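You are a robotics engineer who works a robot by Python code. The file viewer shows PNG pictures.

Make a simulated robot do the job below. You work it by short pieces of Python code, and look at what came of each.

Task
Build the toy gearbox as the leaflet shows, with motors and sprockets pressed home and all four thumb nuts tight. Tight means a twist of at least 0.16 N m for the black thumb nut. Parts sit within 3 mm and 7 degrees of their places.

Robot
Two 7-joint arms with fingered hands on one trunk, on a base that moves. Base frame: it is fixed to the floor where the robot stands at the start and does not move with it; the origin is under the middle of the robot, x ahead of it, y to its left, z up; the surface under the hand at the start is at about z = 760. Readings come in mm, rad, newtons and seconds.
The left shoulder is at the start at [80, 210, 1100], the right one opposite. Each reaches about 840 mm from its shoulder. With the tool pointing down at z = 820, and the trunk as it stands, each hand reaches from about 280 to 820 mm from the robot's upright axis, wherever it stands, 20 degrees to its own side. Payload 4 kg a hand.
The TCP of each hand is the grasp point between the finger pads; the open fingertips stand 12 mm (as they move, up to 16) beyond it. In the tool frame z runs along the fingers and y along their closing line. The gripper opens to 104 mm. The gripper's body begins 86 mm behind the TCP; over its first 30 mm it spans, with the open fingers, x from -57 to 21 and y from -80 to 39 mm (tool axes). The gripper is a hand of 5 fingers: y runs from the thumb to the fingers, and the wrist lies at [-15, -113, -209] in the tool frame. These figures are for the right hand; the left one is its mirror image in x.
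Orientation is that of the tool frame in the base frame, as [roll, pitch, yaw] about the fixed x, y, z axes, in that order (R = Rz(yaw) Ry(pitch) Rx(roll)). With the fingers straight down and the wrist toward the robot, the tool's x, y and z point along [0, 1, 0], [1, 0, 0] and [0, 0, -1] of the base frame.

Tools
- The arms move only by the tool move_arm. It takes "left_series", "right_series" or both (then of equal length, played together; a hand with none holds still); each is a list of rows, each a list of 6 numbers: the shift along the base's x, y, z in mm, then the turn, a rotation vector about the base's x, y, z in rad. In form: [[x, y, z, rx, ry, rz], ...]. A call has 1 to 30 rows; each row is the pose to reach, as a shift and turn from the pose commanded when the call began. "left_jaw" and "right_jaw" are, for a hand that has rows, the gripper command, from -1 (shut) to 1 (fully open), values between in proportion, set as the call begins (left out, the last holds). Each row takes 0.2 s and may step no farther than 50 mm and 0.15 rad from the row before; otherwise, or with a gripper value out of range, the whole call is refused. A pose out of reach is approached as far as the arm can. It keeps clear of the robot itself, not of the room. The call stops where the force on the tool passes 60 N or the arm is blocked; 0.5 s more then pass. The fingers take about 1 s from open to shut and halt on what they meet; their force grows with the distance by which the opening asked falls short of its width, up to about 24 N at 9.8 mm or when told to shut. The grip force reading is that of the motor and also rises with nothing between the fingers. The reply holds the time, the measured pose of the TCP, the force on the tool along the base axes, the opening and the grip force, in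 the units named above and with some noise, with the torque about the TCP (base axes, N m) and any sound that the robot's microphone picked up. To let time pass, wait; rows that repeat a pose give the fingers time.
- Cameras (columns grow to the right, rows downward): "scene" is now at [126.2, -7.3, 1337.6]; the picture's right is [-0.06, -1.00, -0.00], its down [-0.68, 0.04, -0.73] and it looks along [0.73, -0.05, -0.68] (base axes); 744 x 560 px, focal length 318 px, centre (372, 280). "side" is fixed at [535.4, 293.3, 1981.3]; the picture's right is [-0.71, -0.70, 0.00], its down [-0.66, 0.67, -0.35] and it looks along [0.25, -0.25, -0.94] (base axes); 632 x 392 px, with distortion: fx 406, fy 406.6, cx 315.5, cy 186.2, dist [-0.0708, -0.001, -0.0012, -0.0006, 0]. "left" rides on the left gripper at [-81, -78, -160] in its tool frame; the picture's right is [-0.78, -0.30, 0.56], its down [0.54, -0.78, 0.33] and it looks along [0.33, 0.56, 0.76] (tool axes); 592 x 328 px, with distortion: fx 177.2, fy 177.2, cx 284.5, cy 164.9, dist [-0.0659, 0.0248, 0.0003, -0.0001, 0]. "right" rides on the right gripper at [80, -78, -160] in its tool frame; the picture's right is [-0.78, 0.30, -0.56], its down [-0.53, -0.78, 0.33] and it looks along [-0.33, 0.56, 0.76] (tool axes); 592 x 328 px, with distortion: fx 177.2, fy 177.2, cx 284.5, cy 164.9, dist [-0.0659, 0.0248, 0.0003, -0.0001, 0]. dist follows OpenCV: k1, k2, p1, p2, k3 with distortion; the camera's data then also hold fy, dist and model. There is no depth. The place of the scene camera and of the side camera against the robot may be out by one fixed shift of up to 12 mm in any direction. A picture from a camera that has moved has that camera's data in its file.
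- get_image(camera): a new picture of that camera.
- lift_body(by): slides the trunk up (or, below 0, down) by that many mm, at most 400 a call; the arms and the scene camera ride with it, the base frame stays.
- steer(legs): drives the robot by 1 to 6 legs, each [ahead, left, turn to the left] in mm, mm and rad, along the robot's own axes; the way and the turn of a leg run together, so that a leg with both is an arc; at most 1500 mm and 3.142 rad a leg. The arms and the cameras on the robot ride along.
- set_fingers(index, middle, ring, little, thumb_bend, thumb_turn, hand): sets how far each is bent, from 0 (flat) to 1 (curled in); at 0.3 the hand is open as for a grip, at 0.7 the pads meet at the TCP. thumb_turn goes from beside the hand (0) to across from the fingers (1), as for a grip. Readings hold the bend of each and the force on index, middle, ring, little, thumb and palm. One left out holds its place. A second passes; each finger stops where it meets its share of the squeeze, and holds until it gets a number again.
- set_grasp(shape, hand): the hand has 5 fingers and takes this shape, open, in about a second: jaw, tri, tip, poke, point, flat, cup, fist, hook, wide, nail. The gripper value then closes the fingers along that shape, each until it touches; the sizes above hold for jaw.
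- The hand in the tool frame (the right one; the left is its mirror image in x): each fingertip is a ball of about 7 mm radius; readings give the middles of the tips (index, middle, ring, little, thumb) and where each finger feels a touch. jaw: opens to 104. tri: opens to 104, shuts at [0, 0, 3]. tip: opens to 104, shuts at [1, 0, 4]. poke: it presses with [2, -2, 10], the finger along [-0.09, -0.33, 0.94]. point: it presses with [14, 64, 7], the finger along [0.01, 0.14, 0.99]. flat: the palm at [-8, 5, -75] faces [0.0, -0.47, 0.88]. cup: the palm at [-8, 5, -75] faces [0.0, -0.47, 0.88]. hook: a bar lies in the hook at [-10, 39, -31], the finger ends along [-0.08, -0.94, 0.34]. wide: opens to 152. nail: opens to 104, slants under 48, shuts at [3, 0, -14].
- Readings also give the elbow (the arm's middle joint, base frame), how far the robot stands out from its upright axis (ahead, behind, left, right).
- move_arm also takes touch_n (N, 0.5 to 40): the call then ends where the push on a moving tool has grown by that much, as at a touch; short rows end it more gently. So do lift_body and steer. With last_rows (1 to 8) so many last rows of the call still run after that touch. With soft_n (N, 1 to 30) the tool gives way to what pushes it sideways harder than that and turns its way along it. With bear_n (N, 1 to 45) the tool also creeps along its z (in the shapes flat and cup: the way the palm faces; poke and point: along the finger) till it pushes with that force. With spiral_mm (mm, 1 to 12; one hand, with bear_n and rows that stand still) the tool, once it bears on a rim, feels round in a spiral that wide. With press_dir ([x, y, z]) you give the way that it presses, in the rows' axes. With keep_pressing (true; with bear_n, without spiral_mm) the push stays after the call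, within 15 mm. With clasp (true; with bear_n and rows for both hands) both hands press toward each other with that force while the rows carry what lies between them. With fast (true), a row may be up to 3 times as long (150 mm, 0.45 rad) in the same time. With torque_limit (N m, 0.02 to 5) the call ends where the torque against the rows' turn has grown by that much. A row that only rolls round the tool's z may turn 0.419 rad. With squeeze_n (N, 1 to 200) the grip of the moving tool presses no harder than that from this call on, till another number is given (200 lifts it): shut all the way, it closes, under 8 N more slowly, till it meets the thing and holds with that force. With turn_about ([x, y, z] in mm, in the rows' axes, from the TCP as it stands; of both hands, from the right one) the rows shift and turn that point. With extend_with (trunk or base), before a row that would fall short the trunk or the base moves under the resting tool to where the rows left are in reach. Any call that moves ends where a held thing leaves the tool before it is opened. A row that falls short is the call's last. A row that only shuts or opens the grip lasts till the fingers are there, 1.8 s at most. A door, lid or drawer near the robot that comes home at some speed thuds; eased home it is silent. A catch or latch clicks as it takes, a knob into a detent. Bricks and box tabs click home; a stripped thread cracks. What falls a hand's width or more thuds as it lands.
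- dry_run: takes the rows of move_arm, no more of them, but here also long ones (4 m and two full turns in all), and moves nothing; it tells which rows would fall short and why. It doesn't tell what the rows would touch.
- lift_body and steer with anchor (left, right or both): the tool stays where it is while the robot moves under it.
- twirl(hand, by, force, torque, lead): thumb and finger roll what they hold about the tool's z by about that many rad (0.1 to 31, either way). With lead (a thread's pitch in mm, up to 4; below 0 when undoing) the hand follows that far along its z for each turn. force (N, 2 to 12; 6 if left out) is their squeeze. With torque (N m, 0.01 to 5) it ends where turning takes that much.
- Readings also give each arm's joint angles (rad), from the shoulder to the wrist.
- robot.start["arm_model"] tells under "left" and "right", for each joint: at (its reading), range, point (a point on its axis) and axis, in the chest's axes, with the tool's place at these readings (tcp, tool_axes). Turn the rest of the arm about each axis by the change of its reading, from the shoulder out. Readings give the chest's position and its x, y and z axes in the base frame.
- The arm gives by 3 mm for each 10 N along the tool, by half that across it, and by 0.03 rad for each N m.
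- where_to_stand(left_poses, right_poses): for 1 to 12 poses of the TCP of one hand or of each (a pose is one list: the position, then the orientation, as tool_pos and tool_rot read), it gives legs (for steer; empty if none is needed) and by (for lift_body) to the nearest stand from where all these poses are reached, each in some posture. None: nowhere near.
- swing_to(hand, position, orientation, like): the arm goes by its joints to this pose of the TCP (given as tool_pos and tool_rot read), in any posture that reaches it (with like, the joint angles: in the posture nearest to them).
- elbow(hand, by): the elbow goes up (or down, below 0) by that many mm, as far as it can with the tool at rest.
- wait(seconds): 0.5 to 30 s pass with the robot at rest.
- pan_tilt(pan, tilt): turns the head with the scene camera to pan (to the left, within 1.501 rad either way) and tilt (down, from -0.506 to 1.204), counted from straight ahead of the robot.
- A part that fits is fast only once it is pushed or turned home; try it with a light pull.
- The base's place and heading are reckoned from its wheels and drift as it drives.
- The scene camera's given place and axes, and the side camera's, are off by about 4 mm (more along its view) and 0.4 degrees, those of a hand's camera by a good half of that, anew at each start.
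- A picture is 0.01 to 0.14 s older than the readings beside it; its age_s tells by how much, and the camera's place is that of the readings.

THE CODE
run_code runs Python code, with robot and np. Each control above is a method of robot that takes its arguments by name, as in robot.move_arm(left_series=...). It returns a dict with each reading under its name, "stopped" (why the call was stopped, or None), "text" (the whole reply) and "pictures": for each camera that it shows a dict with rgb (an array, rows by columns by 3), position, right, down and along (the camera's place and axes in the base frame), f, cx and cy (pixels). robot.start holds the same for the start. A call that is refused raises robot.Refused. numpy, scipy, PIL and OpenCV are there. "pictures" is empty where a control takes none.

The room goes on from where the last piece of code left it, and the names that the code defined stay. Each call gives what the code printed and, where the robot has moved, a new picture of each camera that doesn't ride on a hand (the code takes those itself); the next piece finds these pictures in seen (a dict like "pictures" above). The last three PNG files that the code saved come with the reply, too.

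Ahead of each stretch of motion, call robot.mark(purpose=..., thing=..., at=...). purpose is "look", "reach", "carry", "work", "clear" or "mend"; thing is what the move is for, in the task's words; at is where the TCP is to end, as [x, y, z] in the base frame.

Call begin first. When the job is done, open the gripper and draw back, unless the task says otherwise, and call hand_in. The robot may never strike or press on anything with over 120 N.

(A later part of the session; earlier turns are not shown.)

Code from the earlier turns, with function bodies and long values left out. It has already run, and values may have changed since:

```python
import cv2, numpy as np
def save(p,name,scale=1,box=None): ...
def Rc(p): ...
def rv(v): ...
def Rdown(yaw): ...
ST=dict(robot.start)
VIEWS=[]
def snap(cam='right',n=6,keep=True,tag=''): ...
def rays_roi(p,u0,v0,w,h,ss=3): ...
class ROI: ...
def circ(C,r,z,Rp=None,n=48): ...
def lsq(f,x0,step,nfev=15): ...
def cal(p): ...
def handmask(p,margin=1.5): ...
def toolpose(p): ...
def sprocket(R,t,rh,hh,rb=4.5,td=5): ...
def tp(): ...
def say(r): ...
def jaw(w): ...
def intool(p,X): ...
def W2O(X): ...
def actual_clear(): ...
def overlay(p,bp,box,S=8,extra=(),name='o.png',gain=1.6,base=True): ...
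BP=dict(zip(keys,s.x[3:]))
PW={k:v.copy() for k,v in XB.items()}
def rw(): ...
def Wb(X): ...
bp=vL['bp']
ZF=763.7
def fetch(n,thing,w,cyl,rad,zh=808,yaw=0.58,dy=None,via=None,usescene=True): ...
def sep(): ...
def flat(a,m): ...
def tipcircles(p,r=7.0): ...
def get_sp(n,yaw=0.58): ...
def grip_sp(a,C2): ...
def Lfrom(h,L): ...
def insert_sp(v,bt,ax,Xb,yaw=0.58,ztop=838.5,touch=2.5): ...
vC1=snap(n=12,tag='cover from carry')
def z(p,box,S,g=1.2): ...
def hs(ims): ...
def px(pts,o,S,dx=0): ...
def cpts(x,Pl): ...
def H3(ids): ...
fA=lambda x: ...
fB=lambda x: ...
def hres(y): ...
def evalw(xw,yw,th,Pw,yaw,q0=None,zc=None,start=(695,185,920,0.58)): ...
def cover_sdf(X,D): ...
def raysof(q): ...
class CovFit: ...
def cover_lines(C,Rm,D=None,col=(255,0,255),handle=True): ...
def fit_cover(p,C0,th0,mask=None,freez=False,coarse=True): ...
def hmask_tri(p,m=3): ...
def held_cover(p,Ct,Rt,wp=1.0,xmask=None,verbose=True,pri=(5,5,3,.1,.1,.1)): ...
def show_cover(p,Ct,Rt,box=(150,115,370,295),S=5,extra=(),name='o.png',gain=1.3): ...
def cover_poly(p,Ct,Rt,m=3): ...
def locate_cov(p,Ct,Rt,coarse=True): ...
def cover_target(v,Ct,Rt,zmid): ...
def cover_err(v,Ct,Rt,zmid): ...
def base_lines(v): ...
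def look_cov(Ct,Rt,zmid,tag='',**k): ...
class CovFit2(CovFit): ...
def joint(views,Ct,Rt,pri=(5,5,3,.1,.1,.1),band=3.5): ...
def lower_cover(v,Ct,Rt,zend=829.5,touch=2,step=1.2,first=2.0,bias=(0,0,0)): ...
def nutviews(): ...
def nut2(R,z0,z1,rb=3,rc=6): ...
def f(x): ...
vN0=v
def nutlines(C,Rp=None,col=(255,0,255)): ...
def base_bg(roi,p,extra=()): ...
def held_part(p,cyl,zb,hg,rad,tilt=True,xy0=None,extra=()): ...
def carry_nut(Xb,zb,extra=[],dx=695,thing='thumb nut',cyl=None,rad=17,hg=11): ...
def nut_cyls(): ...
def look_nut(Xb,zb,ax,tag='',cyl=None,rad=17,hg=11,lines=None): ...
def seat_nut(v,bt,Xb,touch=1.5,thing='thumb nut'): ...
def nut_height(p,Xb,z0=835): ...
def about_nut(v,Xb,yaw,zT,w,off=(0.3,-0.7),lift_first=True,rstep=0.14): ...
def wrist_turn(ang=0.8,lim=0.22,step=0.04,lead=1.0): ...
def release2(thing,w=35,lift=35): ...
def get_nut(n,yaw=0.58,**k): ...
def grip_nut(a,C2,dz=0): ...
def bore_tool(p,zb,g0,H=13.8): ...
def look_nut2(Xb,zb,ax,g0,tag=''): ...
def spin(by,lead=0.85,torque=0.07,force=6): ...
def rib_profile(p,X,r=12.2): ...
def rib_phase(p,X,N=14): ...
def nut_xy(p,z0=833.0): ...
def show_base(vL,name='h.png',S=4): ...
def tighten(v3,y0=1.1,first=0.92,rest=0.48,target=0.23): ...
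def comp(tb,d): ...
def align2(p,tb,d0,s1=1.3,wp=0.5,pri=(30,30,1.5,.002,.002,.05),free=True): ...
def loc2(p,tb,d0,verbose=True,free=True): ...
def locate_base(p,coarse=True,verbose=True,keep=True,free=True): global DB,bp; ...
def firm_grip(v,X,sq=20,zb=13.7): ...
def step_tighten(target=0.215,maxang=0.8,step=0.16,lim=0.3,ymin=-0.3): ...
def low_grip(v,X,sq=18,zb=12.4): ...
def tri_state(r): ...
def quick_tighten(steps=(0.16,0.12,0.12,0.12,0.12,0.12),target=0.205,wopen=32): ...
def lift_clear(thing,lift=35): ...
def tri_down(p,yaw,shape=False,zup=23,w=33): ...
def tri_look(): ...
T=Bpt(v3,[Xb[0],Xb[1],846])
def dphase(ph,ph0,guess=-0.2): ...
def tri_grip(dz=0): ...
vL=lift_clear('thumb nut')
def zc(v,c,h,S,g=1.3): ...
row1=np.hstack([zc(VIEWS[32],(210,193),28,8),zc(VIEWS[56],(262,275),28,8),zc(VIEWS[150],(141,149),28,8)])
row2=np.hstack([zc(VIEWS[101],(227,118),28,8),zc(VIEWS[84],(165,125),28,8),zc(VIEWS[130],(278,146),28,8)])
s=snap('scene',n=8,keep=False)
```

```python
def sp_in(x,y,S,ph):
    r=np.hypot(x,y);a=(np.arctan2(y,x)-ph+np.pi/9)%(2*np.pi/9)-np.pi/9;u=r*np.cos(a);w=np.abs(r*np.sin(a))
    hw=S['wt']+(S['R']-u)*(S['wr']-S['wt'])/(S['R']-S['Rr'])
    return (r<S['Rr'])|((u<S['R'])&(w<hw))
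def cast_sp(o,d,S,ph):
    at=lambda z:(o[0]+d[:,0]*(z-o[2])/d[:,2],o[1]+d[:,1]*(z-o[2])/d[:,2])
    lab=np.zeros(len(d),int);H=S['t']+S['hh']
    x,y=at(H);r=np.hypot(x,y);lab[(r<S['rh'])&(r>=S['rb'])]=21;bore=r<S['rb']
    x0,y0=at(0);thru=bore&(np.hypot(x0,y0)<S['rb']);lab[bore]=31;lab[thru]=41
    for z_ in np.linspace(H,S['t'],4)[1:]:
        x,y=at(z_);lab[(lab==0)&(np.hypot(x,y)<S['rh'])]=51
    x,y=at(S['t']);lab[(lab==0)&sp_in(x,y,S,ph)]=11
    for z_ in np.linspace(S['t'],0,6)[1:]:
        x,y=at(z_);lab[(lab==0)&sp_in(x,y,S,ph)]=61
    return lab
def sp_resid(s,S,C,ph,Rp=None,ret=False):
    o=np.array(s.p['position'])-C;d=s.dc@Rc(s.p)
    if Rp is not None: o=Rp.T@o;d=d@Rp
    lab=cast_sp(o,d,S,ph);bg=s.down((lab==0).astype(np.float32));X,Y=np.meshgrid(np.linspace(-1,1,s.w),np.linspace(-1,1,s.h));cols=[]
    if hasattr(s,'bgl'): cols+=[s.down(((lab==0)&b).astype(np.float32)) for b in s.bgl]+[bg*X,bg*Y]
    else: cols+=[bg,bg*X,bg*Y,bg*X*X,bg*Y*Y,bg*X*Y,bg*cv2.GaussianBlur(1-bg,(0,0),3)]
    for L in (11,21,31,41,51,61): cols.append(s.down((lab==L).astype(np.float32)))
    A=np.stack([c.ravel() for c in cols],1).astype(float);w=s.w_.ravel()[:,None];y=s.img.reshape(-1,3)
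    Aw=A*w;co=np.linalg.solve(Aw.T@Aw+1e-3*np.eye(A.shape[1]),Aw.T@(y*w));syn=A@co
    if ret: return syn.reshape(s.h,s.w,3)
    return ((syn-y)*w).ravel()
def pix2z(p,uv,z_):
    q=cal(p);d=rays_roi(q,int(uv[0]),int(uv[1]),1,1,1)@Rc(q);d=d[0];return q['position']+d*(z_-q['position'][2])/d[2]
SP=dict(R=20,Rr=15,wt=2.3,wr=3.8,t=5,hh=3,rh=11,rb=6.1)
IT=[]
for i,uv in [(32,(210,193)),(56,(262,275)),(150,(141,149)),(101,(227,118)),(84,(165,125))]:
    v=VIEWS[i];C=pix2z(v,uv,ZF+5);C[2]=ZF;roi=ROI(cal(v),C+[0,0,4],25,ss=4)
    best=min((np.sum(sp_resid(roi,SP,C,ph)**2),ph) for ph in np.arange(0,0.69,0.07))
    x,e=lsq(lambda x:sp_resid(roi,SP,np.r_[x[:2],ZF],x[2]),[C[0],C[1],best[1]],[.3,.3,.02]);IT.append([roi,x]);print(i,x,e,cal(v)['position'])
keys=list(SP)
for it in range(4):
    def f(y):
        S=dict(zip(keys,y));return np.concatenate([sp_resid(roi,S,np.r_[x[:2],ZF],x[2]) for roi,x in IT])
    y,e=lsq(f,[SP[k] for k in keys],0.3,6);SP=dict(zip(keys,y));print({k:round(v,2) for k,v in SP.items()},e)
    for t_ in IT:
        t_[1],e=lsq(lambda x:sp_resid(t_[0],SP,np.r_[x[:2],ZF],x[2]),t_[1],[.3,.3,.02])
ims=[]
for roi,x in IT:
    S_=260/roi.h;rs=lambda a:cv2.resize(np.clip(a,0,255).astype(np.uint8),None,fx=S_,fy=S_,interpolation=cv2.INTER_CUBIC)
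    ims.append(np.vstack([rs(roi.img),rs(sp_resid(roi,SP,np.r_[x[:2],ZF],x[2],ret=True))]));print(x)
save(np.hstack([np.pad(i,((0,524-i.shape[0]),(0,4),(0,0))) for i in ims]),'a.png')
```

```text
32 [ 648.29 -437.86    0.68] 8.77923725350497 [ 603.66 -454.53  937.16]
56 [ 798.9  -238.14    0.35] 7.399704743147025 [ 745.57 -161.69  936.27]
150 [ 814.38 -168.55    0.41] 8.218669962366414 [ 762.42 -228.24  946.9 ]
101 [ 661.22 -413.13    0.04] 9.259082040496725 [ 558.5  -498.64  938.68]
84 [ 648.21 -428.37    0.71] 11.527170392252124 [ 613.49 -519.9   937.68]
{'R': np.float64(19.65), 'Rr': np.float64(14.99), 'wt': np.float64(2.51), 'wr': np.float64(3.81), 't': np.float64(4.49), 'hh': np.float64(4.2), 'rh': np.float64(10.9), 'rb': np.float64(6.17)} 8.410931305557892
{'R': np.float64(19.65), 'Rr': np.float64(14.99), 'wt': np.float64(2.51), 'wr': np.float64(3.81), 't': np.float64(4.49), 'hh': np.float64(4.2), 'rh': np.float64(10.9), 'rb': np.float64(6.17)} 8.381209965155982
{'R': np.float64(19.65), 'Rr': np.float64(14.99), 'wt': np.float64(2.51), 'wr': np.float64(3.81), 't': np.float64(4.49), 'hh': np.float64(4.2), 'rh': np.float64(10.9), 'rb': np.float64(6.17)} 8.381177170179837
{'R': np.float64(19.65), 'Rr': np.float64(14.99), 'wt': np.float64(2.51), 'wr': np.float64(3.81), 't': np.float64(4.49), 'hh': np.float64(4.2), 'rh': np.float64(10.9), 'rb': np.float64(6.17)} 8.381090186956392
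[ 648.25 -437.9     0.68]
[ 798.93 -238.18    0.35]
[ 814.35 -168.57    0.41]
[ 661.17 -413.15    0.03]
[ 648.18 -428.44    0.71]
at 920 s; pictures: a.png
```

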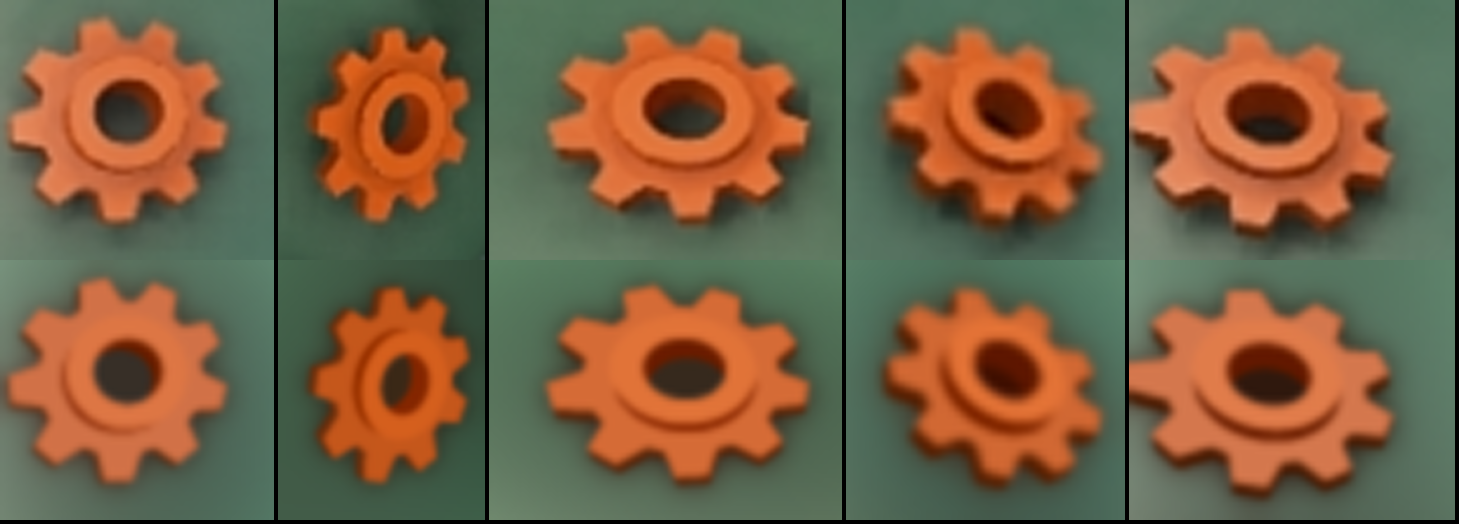

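```python
for i,v in enumerate(VIEWS):
    if v.get('cam')=='right' and v['tag'] in('held','down','pre','cover held'):
        P,R=toolpose(v);t=v['tips'];print(i,v['tag'],np.round(P,1),'idx',t[0],'th',t[4],'sep',round(np.linalg.norm(t[0]-t[4]),1))
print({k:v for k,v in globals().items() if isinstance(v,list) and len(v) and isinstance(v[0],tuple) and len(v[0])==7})
ims=[zc(VIEWS[i],(285,200),45,5) for i in (31,57,67,85,102,160)]
save(np.vstack([np.hstack(ims[:3]),np.hstack(ims[3:])]),'a.png')
```

```text
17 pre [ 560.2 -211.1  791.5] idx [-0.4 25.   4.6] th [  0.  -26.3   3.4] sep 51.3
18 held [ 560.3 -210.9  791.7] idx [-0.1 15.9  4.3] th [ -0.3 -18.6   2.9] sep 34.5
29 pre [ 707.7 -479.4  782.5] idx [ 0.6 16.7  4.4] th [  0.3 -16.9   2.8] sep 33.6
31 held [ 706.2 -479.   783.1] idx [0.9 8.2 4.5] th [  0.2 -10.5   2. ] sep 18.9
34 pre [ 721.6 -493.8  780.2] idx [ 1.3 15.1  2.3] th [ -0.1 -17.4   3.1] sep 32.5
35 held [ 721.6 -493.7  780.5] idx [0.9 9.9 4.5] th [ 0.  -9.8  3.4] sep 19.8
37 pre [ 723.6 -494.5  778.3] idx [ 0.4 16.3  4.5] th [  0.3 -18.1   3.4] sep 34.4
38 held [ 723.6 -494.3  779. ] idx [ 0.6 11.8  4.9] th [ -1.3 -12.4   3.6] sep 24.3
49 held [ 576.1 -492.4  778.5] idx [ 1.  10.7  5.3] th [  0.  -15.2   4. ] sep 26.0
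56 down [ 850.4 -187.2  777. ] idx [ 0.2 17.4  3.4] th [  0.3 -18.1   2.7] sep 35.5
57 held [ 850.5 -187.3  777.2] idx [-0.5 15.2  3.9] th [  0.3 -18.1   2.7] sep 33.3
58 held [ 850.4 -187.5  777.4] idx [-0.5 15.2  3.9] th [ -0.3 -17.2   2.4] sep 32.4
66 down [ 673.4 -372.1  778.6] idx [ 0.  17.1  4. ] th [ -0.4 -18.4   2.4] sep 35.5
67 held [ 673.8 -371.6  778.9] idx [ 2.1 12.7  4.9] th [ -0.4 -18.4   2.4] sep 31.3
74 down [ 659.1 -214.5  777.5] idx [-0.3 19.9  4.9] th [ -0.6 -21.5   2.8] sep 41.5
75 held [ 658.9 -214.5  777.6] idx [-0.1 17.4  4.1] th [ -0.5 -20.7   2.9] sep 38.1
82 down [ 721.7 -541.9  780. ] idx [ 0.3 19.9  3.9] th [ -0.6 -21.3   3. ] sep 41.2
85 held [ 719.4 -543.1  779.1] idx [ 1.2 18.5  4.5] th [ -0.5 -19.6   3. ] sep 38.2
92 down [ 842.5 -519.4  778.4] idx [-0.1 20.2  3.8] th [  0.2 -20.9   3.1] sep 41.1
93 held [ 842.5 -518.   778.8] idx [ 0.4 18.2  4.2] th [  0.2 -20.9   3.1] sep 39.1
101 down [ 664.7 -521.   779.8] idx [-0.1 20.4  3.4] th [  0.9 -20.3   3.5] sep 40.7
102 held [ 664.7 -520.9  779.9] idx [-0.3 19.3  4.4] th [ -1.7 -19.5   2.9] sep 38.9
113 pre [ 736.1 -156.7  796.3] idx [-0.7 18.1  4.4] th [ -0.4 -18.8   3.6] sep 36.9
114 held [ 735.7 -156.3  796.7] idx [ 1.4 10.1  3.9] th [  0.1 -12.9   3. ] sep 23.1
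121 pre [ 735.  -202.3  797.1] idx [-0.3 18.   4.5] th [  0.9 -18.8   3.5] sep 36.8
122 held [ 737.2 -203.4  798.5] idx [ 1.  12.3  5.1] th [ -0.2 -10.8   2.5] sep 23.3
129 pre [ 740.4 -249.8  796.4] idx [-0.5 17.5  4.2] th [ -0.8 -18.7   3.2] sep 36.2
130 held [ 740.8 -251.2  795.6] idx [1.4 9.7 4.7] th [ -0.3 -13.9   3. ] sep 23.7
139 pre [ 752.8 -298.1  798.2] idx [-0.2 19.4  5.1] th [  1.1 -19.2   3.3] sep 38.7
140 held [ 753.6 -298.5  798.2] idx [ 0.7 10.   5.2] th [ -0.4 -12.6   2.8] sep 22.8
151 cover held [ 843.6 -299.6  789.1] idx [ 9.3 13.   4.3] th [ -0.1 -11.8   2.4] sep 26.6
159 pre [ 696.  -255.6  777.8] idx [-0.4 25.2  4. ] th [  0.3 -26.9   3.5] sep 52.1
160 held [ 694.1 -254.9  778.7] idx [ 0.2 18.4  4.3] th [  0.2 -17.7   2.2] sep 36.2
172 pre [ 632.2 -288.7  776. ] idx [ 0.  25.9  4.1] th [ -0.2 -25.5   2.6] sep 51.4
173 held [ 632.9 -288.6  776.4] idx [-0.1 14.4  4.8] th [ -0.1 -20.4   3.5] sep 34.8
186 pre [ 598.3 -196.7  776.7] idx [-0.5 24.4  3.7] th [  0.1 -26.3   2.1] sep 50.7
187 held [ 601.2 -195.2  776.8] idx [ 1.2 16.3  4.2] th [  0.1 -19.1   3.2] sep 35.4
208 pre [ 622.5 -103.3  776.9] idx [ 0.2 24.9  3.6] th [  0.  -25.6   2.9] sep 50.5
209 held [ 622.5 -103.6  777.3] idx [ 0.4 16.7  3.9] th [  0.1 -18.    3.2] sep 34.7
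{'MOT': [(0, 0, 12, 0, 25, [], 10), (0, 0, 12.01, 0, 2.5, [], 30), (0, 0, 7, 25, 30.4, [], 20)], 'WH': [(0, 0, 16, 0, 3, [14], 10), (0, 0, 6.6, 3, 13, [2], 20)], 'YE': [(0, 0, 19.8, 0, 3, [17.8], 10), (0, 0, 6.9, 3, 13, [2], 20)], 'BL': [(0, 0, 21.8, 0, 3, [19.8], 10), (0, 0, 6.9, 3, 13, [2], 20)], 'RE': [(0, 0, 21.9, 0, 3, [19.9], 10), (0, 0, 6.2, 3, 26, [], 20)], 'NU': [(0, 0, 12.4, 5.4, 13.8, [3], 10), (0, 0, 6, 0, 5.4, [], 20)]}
at 920 s; pictures: a.png
```

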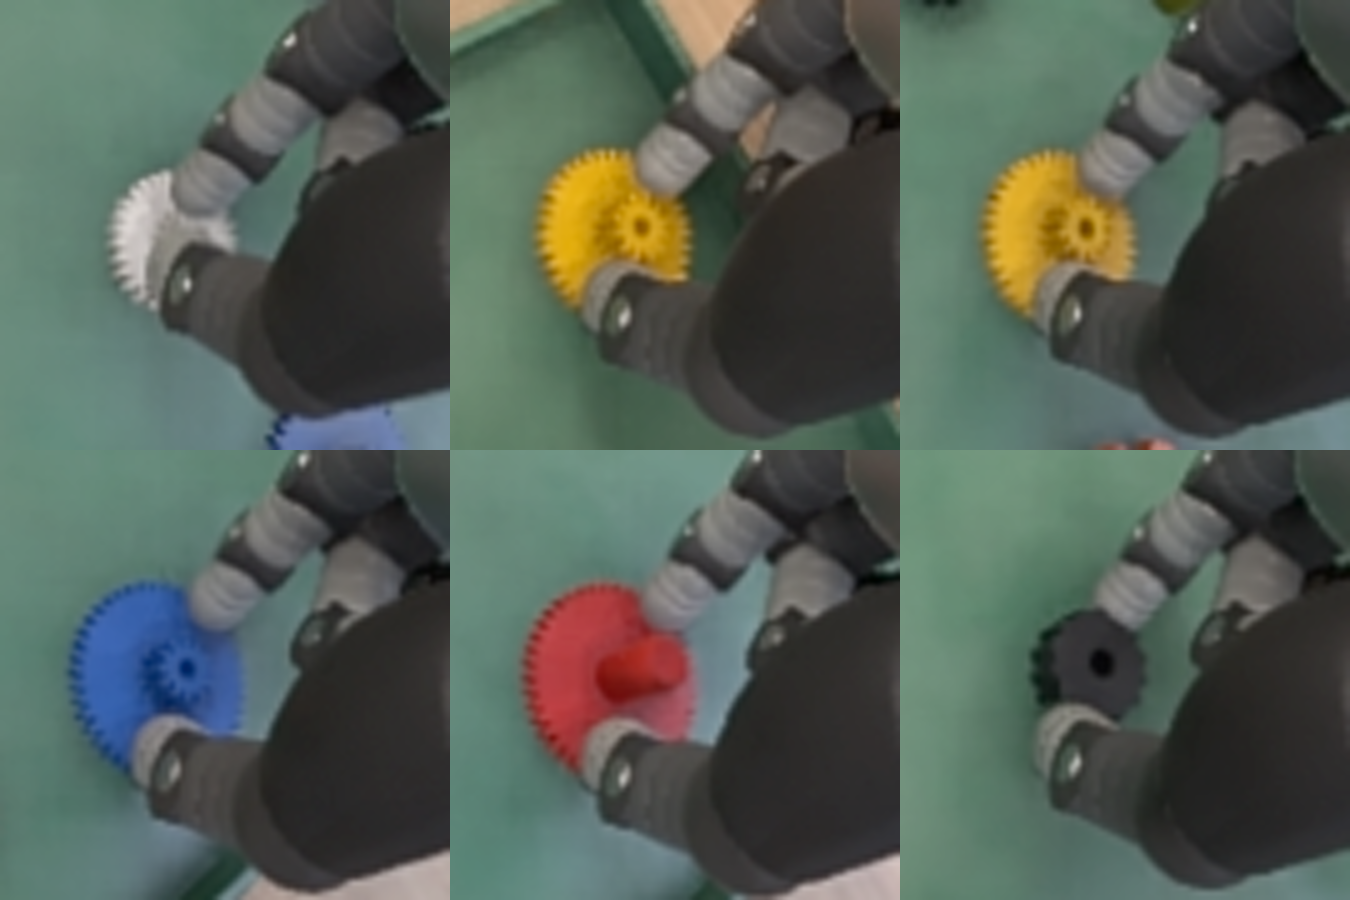

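```python
SK=sprocket(18,4.5,10.9,4.2,rb=6.2,td=3)
def tipsavg(n=16):
    T=[];
    for _ in range(n):
        r=robot.get_image(camera='right');T.append(r['right_fingertips'])
    return np.mean(np.array(T,float),0)
def fit_sp(v,C):
    roi=ROI(cal(v),C+[0,0,4],25,ss=4,mask=handmask(v))
    best=min((np.sum(sp_resid(roi,SP,C,ph)**2),ph) for ph in np.arange(0,0.69,0.07))
    x,e=lsq(lambda x:sp_resid(roi,SP,np.r_[x[:2],ZF],x[2]),[C[0],C[1],best[1]],[.3,.3,.02]);print('sprocket',x,round(e,1))
    return np.r_[x[:2],ZF],x[2],roi
def show_sp(items,name='o.png',H=300):
    ims=[]
    for roi,C,ph,Rp in items:
        S_=H/roi.h;rs=lambda a:cv2.resize(np.clip(a,0,255).astype(np.uint8),None,fx=S_,fy=S_,interpolation=cv2.INTER_CUBIC)
        ims.append(np.vstack([rs(roi.img),rs(sp_resid(roi,SP,C,ph,Rp,ret=True)*(0.4+0.6*(roi.m[...,None]>0)))]))
    Hh=max(i.shape[0] for i in ims);save(np.hstack([np.pad(i,((0,Hh-i.shape[0]),(0,4),(0,0))) for i in ims]),name)
print(tp()[0],rw(),actual_clear())
robot.mark(purpose='reach',thing='sprocket',at=list(W2O(np.r_[PW['k1'][:2],780])))
say(robot.set_grasp(shape='tip',hand='right'))
vK,CK,it=fetch('k1','sprocket',25,SK,24,zh=803,yaw=0.6)
CK,phK,roi=fit_sp(vK,CK);show_sp([(roi,CK,phK,None)])
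T=tipsavg();print(np.round(T,2),np.linalg.norm(T[0]-T[4]));print(intool(vK,CK),np.arctan2(tp()[1][1,1],tp()[1][0,1]))
save(cv2.resize(vK['rgb'],None,fx=2,fy=2,interpolation=cv2.INTER_CUBIC),'a.png')
```

```text
[864.51 671.57 919.42] [237.56 400.71   0.  ] {'up': 194, 'fore': 115, 'wr': 98, 'hand': 117, 'cam': 89}
t=921.1 P=[864.3  670.5  917.97] tilt=[-0.002, -0.01] yaw=0.660 F=[-0.4, 0.7, -1.0] Tq=[-0.03, 0.01, -0.03] w=96.8 ff=[0.0, 0.1, 0.1, 0.0, 0.0, 0.1] el=[698.9, 337.4, 1270.5] q=[0.9, 1.41, -2.03, 1.16, 1.03, -0.59, 0.91]  
drive clearance (np.float64(56.43019123887815), 'cam')
leg [-541.72 -525.96    0.  ] world [ 240.37 -343.49] 0.792 None
t=925.9 P=[932.45 -80.96 919.29] tilt=[-0.0, -0.008] yaw=0.649 F=[0.0, -0.7, 0.5] Tq=[0.0, -0.03, 0.0] w=102.2 ff=[0.0, 0.1, 0.1, 0.1, 0.0, 0.0] el=[764.0, -410.4, 1269.2] q=[0.9, 1.41, -2.03, 1.16, 1.03, -0.59, 0.92]  
scene: shift [ 3.31 -3.54] 13.6
minclear 69 cam row 1/8; end q [ 1.2   1.05 -2.19  1.44  0.24 -0.63  1.34] elbow [ 712.05 -485.75 1172.25]
t=928.4 P=[ 803.58 -145.34  801.42] tilt=[-0.002, -0.004] yaw=0.688 F=[-0.2, -0.1, 0.8] Tq=[-0.03, -0.01, 0.02] w=26.2 ff=[0.0, 0.1, 0.0, 0.1, 0.0, 0.1] el=[716.4, -485.3, 1172.0] q=[1.18, 1.06, -2.18, 1.44, 0.25, -0.64, 1.34]  
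hand: [ 804.21 -149.56  763.7 ] vs expected [ 1.19 -1.6 ] 12.4
sprocket [ 804.51 -149.81    0.44] 6.8
Traceback (most recent call last):
  File "code213", line 23, in <module>
    T=tipsavg();print(np.round(T,2),np.linalg.norm(T[0]-T[4]));print(intool(vK,CK),np.arctan2(tp()[1][1,1],tp()[1][0,1]))
  File "code213", line 5, in tipsavg
    r=robot.get_image(camera='right');T.append(r['right_fingertips'])
                                               ~^^^^^^^^^^^^^^^^^^^^
KeyError: 'right_fingertips'
at 928 s; pictures: scene, side, o.png
```

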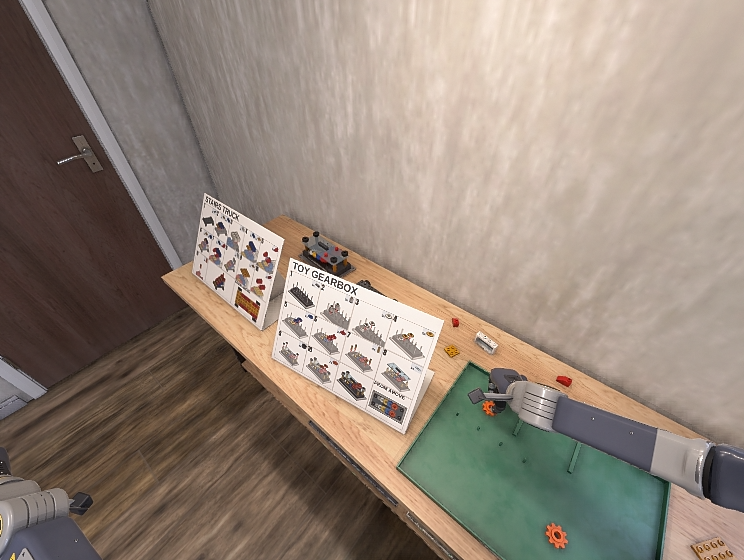

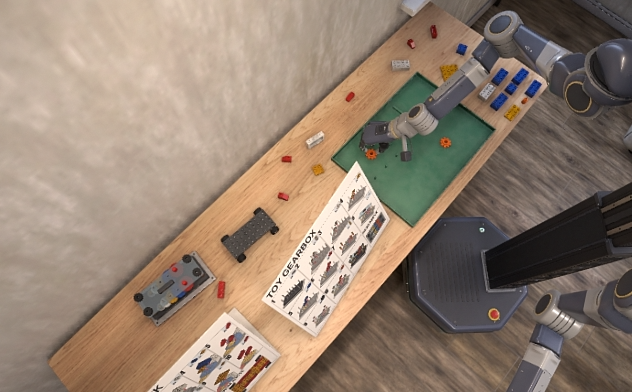

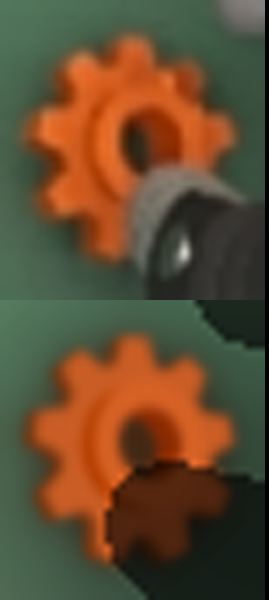

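```python
from scipy.spatial.transform import Rotation as Rot
def sp_down(v,C,ph,zT=779.2,touch=1.3,lead=2.8,over=3.5,off=(0.4,-0.8)):
    P,R=toolpose(v);y0=np.arctan2(R[1,1],R[0,1]);c=[ph+np.pi/18+k*np.pi/9 for k in range(-4,6)];yaw=min(c,key=lambda a:abs(a-y0+0.03))
    Rg=Rdown(yaw)@rv([-0.036,0,0]);G=np.r_[C[:2]-(Rg@np.r_[off,3.6])[:2],zT];d=G-P;w=Rot.from_matrix(Rg@R.T).as_rotvec();print('yaw',y0,'->',yaw,'d',d,'w',w)
    L=-d[2]-lead;n=int(np.ceil(L/5));zs=list(-np.linspace(0,L,n+1)[1:])+list(-L-np.arange(0.7,lead+over,0.7))
    rows=[list(map(float,np.r_[d[:2]*min(1,(i+1)/2),z_,w*min(1,(i+1)/3)])) for i,z_ in enumerate(zs)]
    r=say(robot.move_arm(right_series=rows,touch_n=touch));print(ST['right_fingertips'][0],ST['right_fingertips'][4],round(sep(),1),r.get('right_touch'));return snap(n=10,tag='down')
print(ST['right_fingertips'][0],ST['right_fingertips'][4],sep())
aK=sp_down(vK,CK,phK)
C2,ph2,roi=fit_sp(aK,CK);print('in tool',intool(aK,C2+[0,0,11.7]),C2-CK);show_sp([(roi,C2,ph2,None)])
overlay(aK,bp,(235,150,335,250),9,extra=tipcircles(aK)+[(circ(C2,10.9,8.7),(0,255,0))],name='a.png',gain=1.3,base=False);
```

```text
[-0.3, 19.9, 4.3] [-0.5, -21.7, 3.4] 41.599999999999994
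yaw 0.688408453830017 -> 0.6159070097708877 d [  1.69  -4.41 -22.21] w [ 0.03 -0.03 -0.07]
t=930.8 P=[ 805.32 -151.26  781.74] tilt=[0.032, 0.022] yaw=0.617 F=[-0.3, 0.6, 2.9] Tq=[-0.03, 0.03, -0.01] w=24.8 ff=[0.4, 0.1, 0.0, 0.1, 2.0, 0.0] el=[690.8, -491.3, 1140.8] q=[1.24, 0.94, -2.17, 1.4, 0.08, -0.66, 1.41] STOP:stopped in row 9 (right hand): the force on the tool changed by as much as was asked; the commanded pose now lies on the row's line, as far along as the tool got stopped in row 9 (right hand): the force on the tool changed by as much as was asked; the commanded pose now lies on the row's line, as far along as the tool got
[-0.3, 19.9, 4.3] [-0.5, -21.7, 3.4] 41.6 [[1.3, 16.5, 8.7], None, None, None, [0.2, -17.5, 9.4]]
sprocket [ 806.04 -149.97    0.42] 7.4
in tool [0.64 1.08 6.39] [ 1.53 -0.15  0.  ]
at 931 s; pictures: scene, side, o.png, a.png
```

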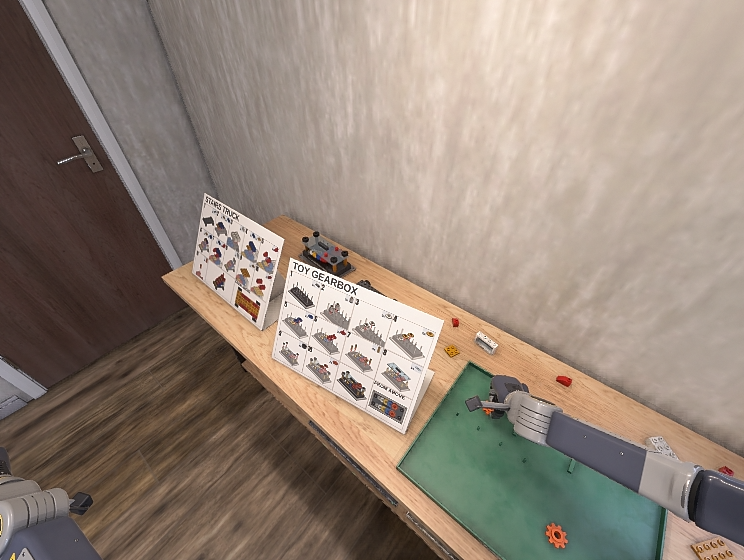

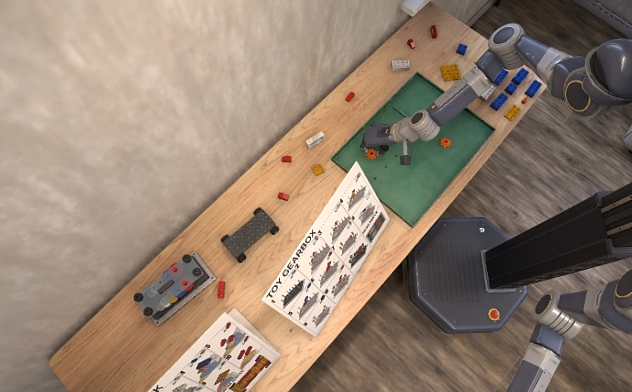

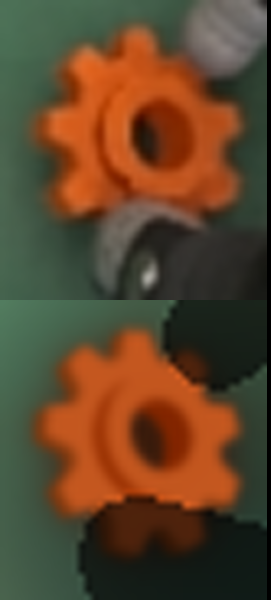

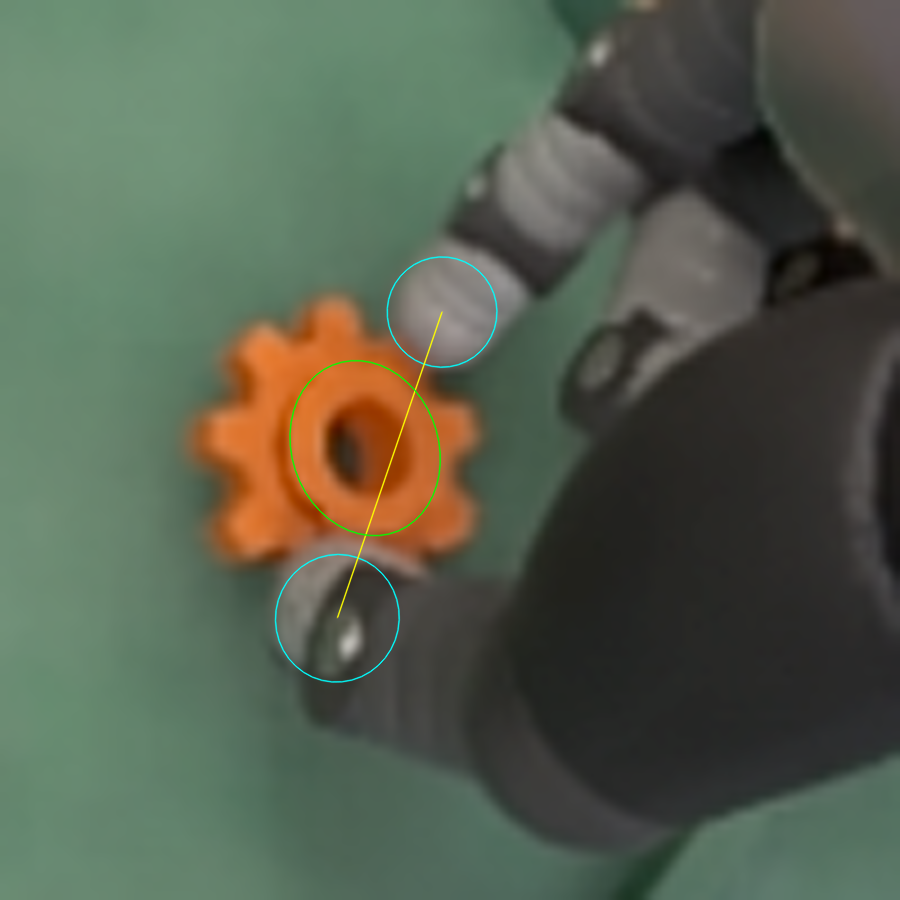

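```python
print(toolpose(aK)[0])
P,R=toolpose(aK);d=R@np.array([0.2,1.0,0]);d[2]=0;dz=777.2-P[2]
rows=[[0,0,0.4,0,0,0],[d[0]/2,d[1]/2,0.2,0,0,0]]+[[d[0],d[1],z_,0,0,0] for z_ in np.linspace(0,dz,5)[1:]]
r=say(robot.move_arm(right_series=[list(map(float,x)) for x in rows],right_jaw=jaw(39),touch_n=1.5));print(ST['right_fingertips'][0],ST['right_fingertips'][4],round(sep(),1),r.get('right_touch'))
aK2=snap(n=10,tag='pre');C2,ph2,roi=fit_sp(aK2,C2);print('in tool',intool(aK2,C2+[0,0,8]),toolpose(aK2)[0])
overlay(aK2,bp,(235,150,335,250),9,extra=tipcircles(aK2)+[(circ(C2,10.9,8.7),(0,255,0))],name='a.png',gain=1.3,base=False);
```

```text
[ 805.32 -151.25  781.74]
t=932.8 P=[ 806.26 -149.41  778.16] tilt=[0.032, 0.025] yaw=0.616 F=[-1.1, 0.3, 0.5] Tq=[-0.02, 0.03, 0.01] w=38.0 ff=[0.0, 0.0, 0.0, 0.0, 0.6, 0.0] el=[692.1, -489.9, 1138.1] q=[1.23, 0.93, -2.16, 1.38, 0.08, -0.65, 1.41]  
[0.6, 27.2, 4.2] [0.7, -27.9, 2.8] 55.1 [None, None, None, None, [4.0, -30.9, 12.6]]
sprocket [ 807.09 -149.8     0.4 ] 8.1
in tool [-0.8   0.18  6.47] [ 806.27 -149.4   778.16]
at 933 s; pictures: scene, side, a.png
```

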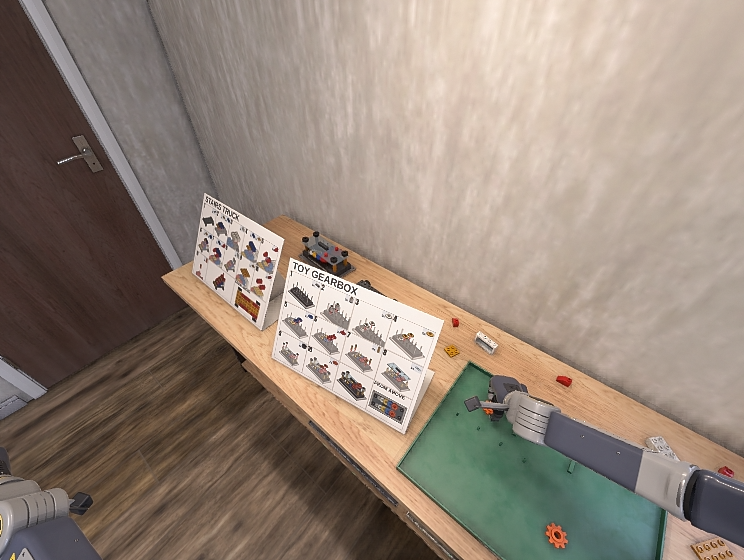

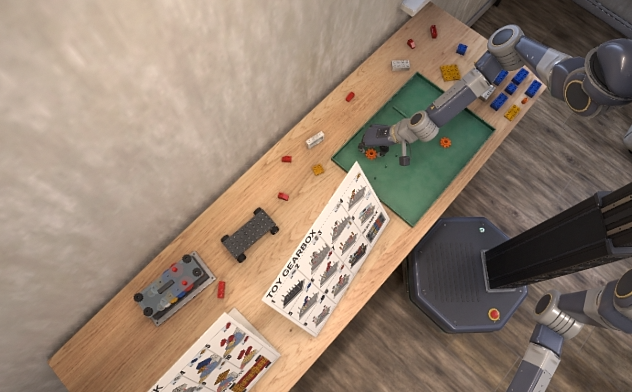

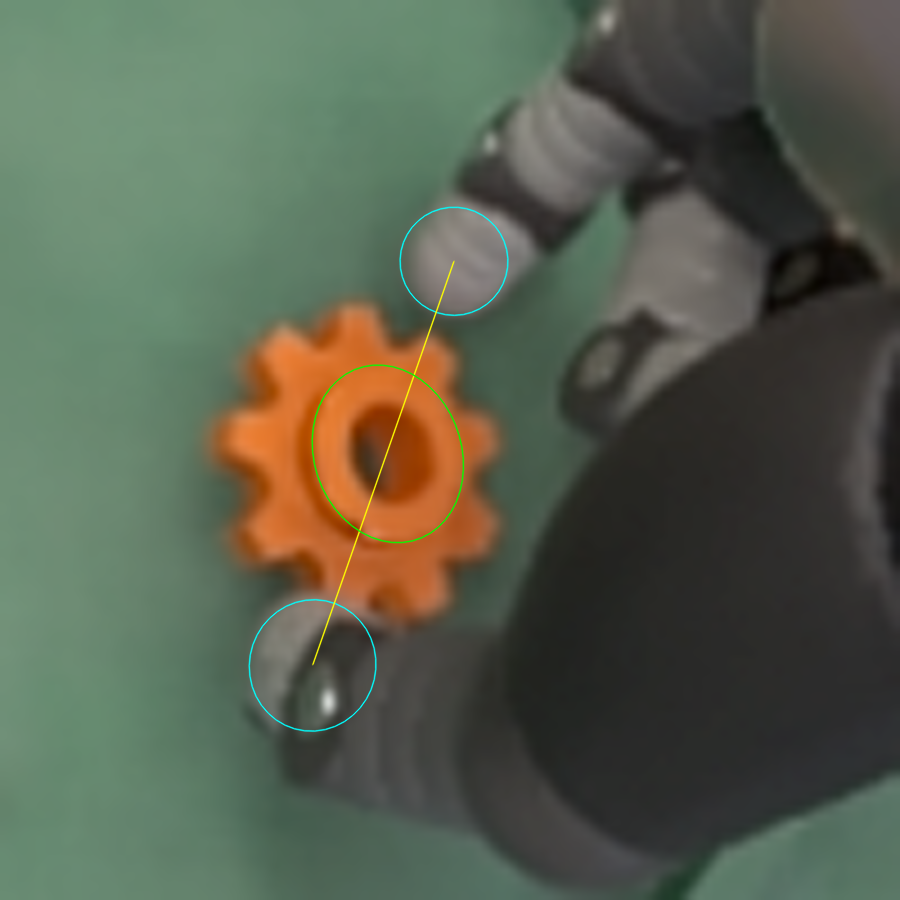

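```python
P,R=toolpose(aK2);d=R@np.array([-1.2,0,0]);d[2]=-0.5;w=R@np.array([0.026,0,0])
row=list(map(float,np.r_[d,w]))
r=say(robot.move_arm(right_series=[row]*3,right_jaw=-1,squeeze_n=6));print(ST['right_fingertips'][0],ST['right_fingertips'][4],round(sep(),1),r.get('right_touch'))
hK=snap(n=10,tag='held');C3,ph3,roi=fit_sp(hK,C2);print('in tool',intool(hK,C3),toolpose(hK)[0])
overlay(hK,bp,(235,150,335,250),9,extra=tipcircles(hK)+[(circ(C3,10.9,8.7),(0,255,0))],name='a.png',gain=1.3,base=False);
```

```text
t=934.6 P=[ 807.59 -151.44  776.15] tilt=[0.013, 0.006] yaw=0.617 F=[0.4, -0.2, 2.4] Tq=[-0.03, 0.0, 0.01] w=29.6 ff=[5.9, 0.0, 0.0, 0.0, 6.6, 0.0] el=[696.0, -485.0, 1142.2] q=[1.21, 0.95, -2.16, 1.37, 0.14, -0.65, 1.39]  
[0.2, 20.6, 3.9] [-0.6, -23.2, 2.1] 43.8 [[0.9, 17.0, 4.9], None, None, None, [0.6, -19.0, 5.3]]
sprocket [ 808.34 -149.36    0.45] 7.8
in tool [ 1.29  1.63 12.46] [ 807.6  -151.44  776.14]
at 935 s; pictures: scene, side, a.png
```

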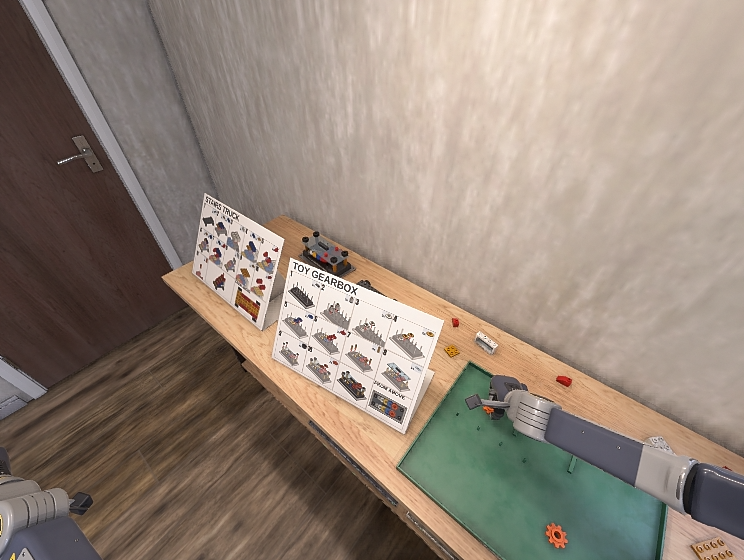

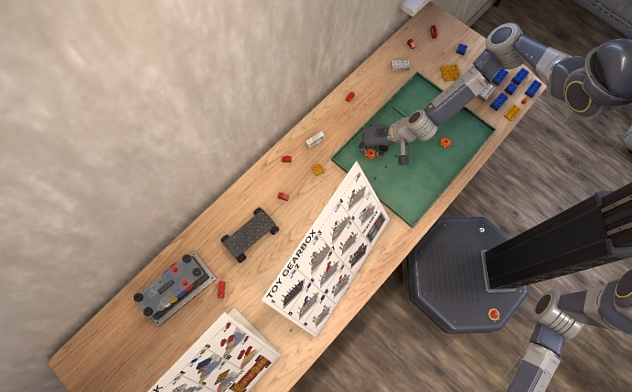

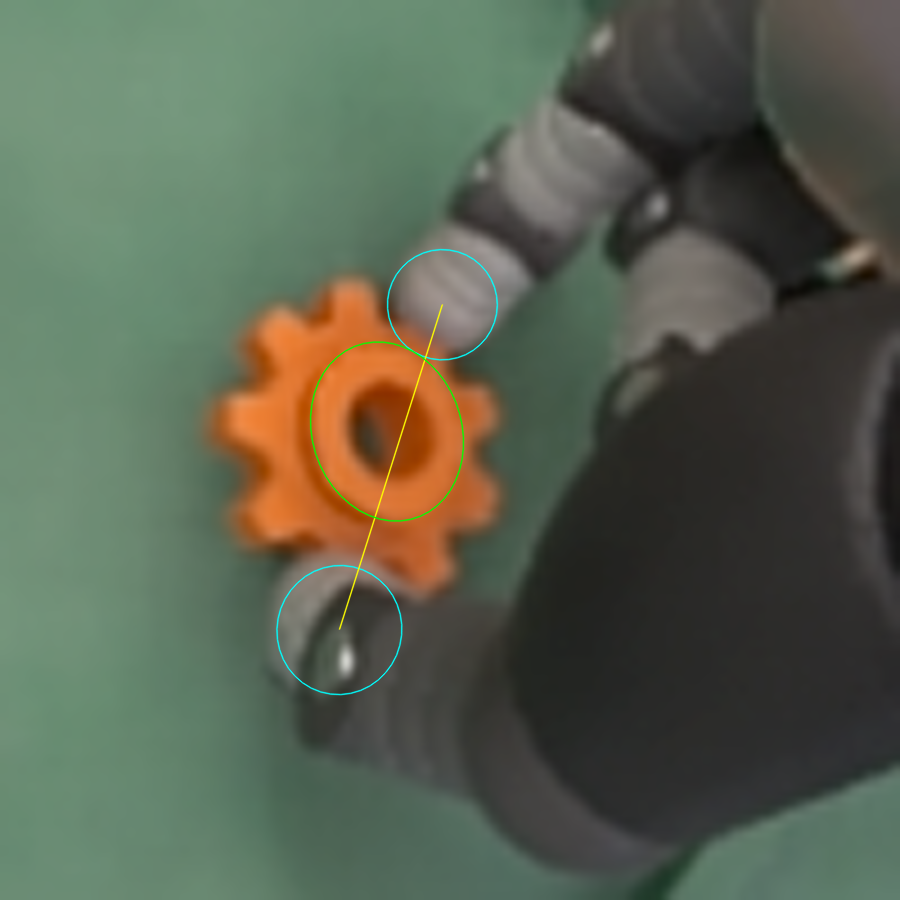

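```python
def fit_sp6(v,C,ph,Rp0=(0,0),fz=True,extra=(),mask=None):
    roi=ROI(cal(v),C+[0,0,4],25,ss=4,mask=handmask(v,2.5) if mask is None else mask)
    if 'bp' in v: base_bg(roi,v,extra)
    cp=cal(v)['position'];ray=(C-cp)/np.linalg.norm(C-cp);ray=ray/abs(ray[2])
    mk=lambda x:(np.r_[x[:2],C[2]]-(ray*x[5] if fz else 0)-rv([x[3],x[4],0])@[0,0,4.5]+[0,0,4.5],x[2],rv([x[3],x[4],0]))
    x,e=lsq(lambda x:sp_resid(roi,SP,*mk(x)),[C[0],C[1],ph,Rp0[0],Rp0[1],0][:6 if fz else 5],[.3,.3,.02,.02,.02,1][:6 if fz else 5],25)
    Cf,phf,Rp=mk(x);P,R=toolpose(v);print('fit',np.round(x,3),'rms',round(e,1),'bottom in tool',intool(v,Cf),'axis tool',np.round(R.T@Rp[:,2],3));return Cf,phf,Rp,roi
its=[]
for v,C in((vK,CK),(aK,C2),(aK2,C2),(hK,C3)):
    Cf,phf,Rp,roi=fit_sp6(v,C,0.43);its.append((roi,Cf,phf,Rp))
    Cf,phf,Rp,roi=fit_sp6(v,C,0.43,fz=False)
show_sp(its)
save(np.hstack([z(v,(245,165,315,240),9) for v in (aK2,hK)]),'a.png')
```

```text
fit [ 804.5  -149.8     0.43   -0.03    0.03   -1.29] rms 6.2 bottom in tool [-4.51 -1.69 39.01] axis tool [-0.    0.04 -1.  ]
fit [ 804.47 -149.83    0.43   -0.02    0.04] rms 6.2 bottom in tool [-3.9  -2.21 37.72] axis tool [-0.02  0.04 -1.  ]
fit [ 805.98 -149.96    0.43    0.04   -0.01    0.18] rms 6.5 bottom in tool [ 0.9   0.6  17.89] axis tool [-0.03  0.01 -1.  ]
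fit [ 805.98 -149.94    0.43    0.03   -0.01] rms 6.5 bottom in tool [ 0.81  0.7  18.08] axis tool [-0.02  0.01 -1.  ]
fit [ 807.05 -149.79    0.41    0.02    0.01   -0.37] rms 7.7 bottom in tool [-0.85 -0.   14.84] axis tool [-0.03  0.04 -1.  ]
fit [ 807.03 -149.8     0.4     0.02    0.02] rms 7.7 bottom in tool [-0.67 -0.21 14.46] axis tool [-0.03  0.04 -1.  ]
fit [ 808.25 -149.37    0.45    0.01    0.03   -0.1 ] rms 7.1 bottom in tool [ 1.38  1.51 12.56] axis tool [-0.02  0.03 -1.  ]
fit [ 808.26 -149.39    0.45    0.01    0.02] rms 7.1 bottom in tool [ 1.41  1.49 12.46] axis tool [-0.02  0.03 -1.  ]
at 935 s; pictures: o.png, a.png
```

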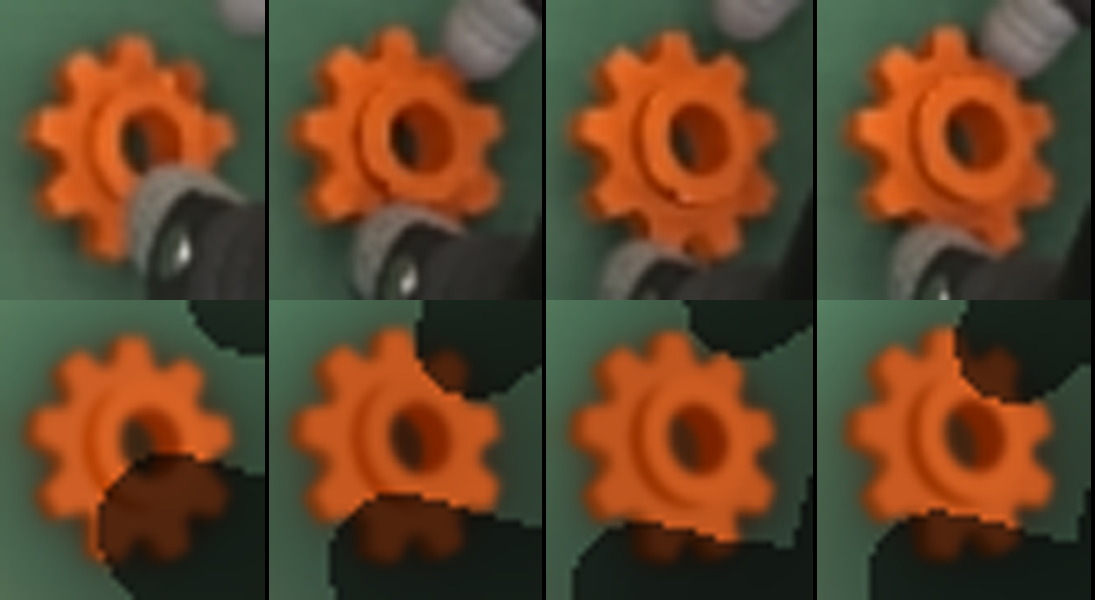

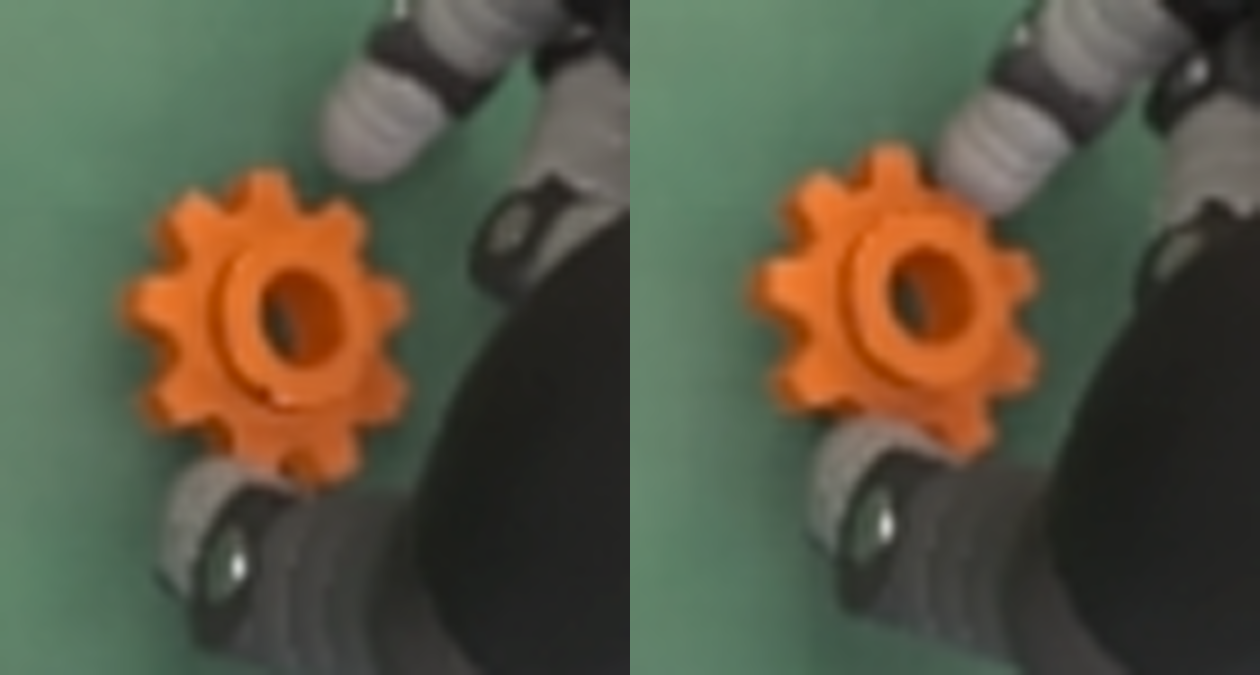

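```python
XK=[25,BP['y3'],833.5];T=Wb(XK);robot.mark(purpose='carry',thing='sprocket',at=list(W2O([T[0],T[1],846])))
r=say(robot.move_arm(right_series=[[0,0,z_,0,0,0] for z_ in (2,6,13,18)]));print(ST['right_fingertips'][0],ST['right_fingertips'][4],round(sep(),1),r.get('right_touch'))
lK=snap(n=10,tag='lifted');P,R=toolpose(lK);Cf,phf,Rp,roi=fit_sp6(lK,P+R@np.array([1.4,1.5,12.5]),0.45,fz=False)
fit_sp6(lK,P+R@np.array([1.4,1.5,12.5]),0.45,fz=True)
save(np.hstack([z(v,(245,165,315,240),9) for v in (hK,lK)]),'a.png')
```

```text
t=935.8 P=[ 806.1  -151.43  793.95] tilt=[0.012, 0.005] yaw=0.617 F=[0.1, 0.7, -0.1] Tq=[0.01, 0.01, 0.04] w=29.5 ff=[4.2, 0.1, 0.1, 0.0, 4.8, 0.1] el=[701.9, -490.2, 1151.5] q=[1.23, 0.99, -2.16, 1.44, 0.17, -0.69, 1.37]  
[0.2, 20.6, 3.9] [-0.6, -23.2, 2.1] 43.8 [[0.9, 16.6, 6.4], None, None, None, [1.8, -17.1, 5.3]]
fit [ 806.16 -149.13    0.45   -0.01    0.06] rms 7.2 bottom in tool [ 2.01  0.99 12.48] axis tool [-0.03  0.06 -1.  ]
fit [ 806.16 -149.1     0.45   -0.      0.05   -1.6 ] rms 7.2 bottom in tool [ 1.31  1.77 14.1 ] axis tool [-0.03  0.05 -1.  ]
at 936 s; pictures: scene, side, a.png
```

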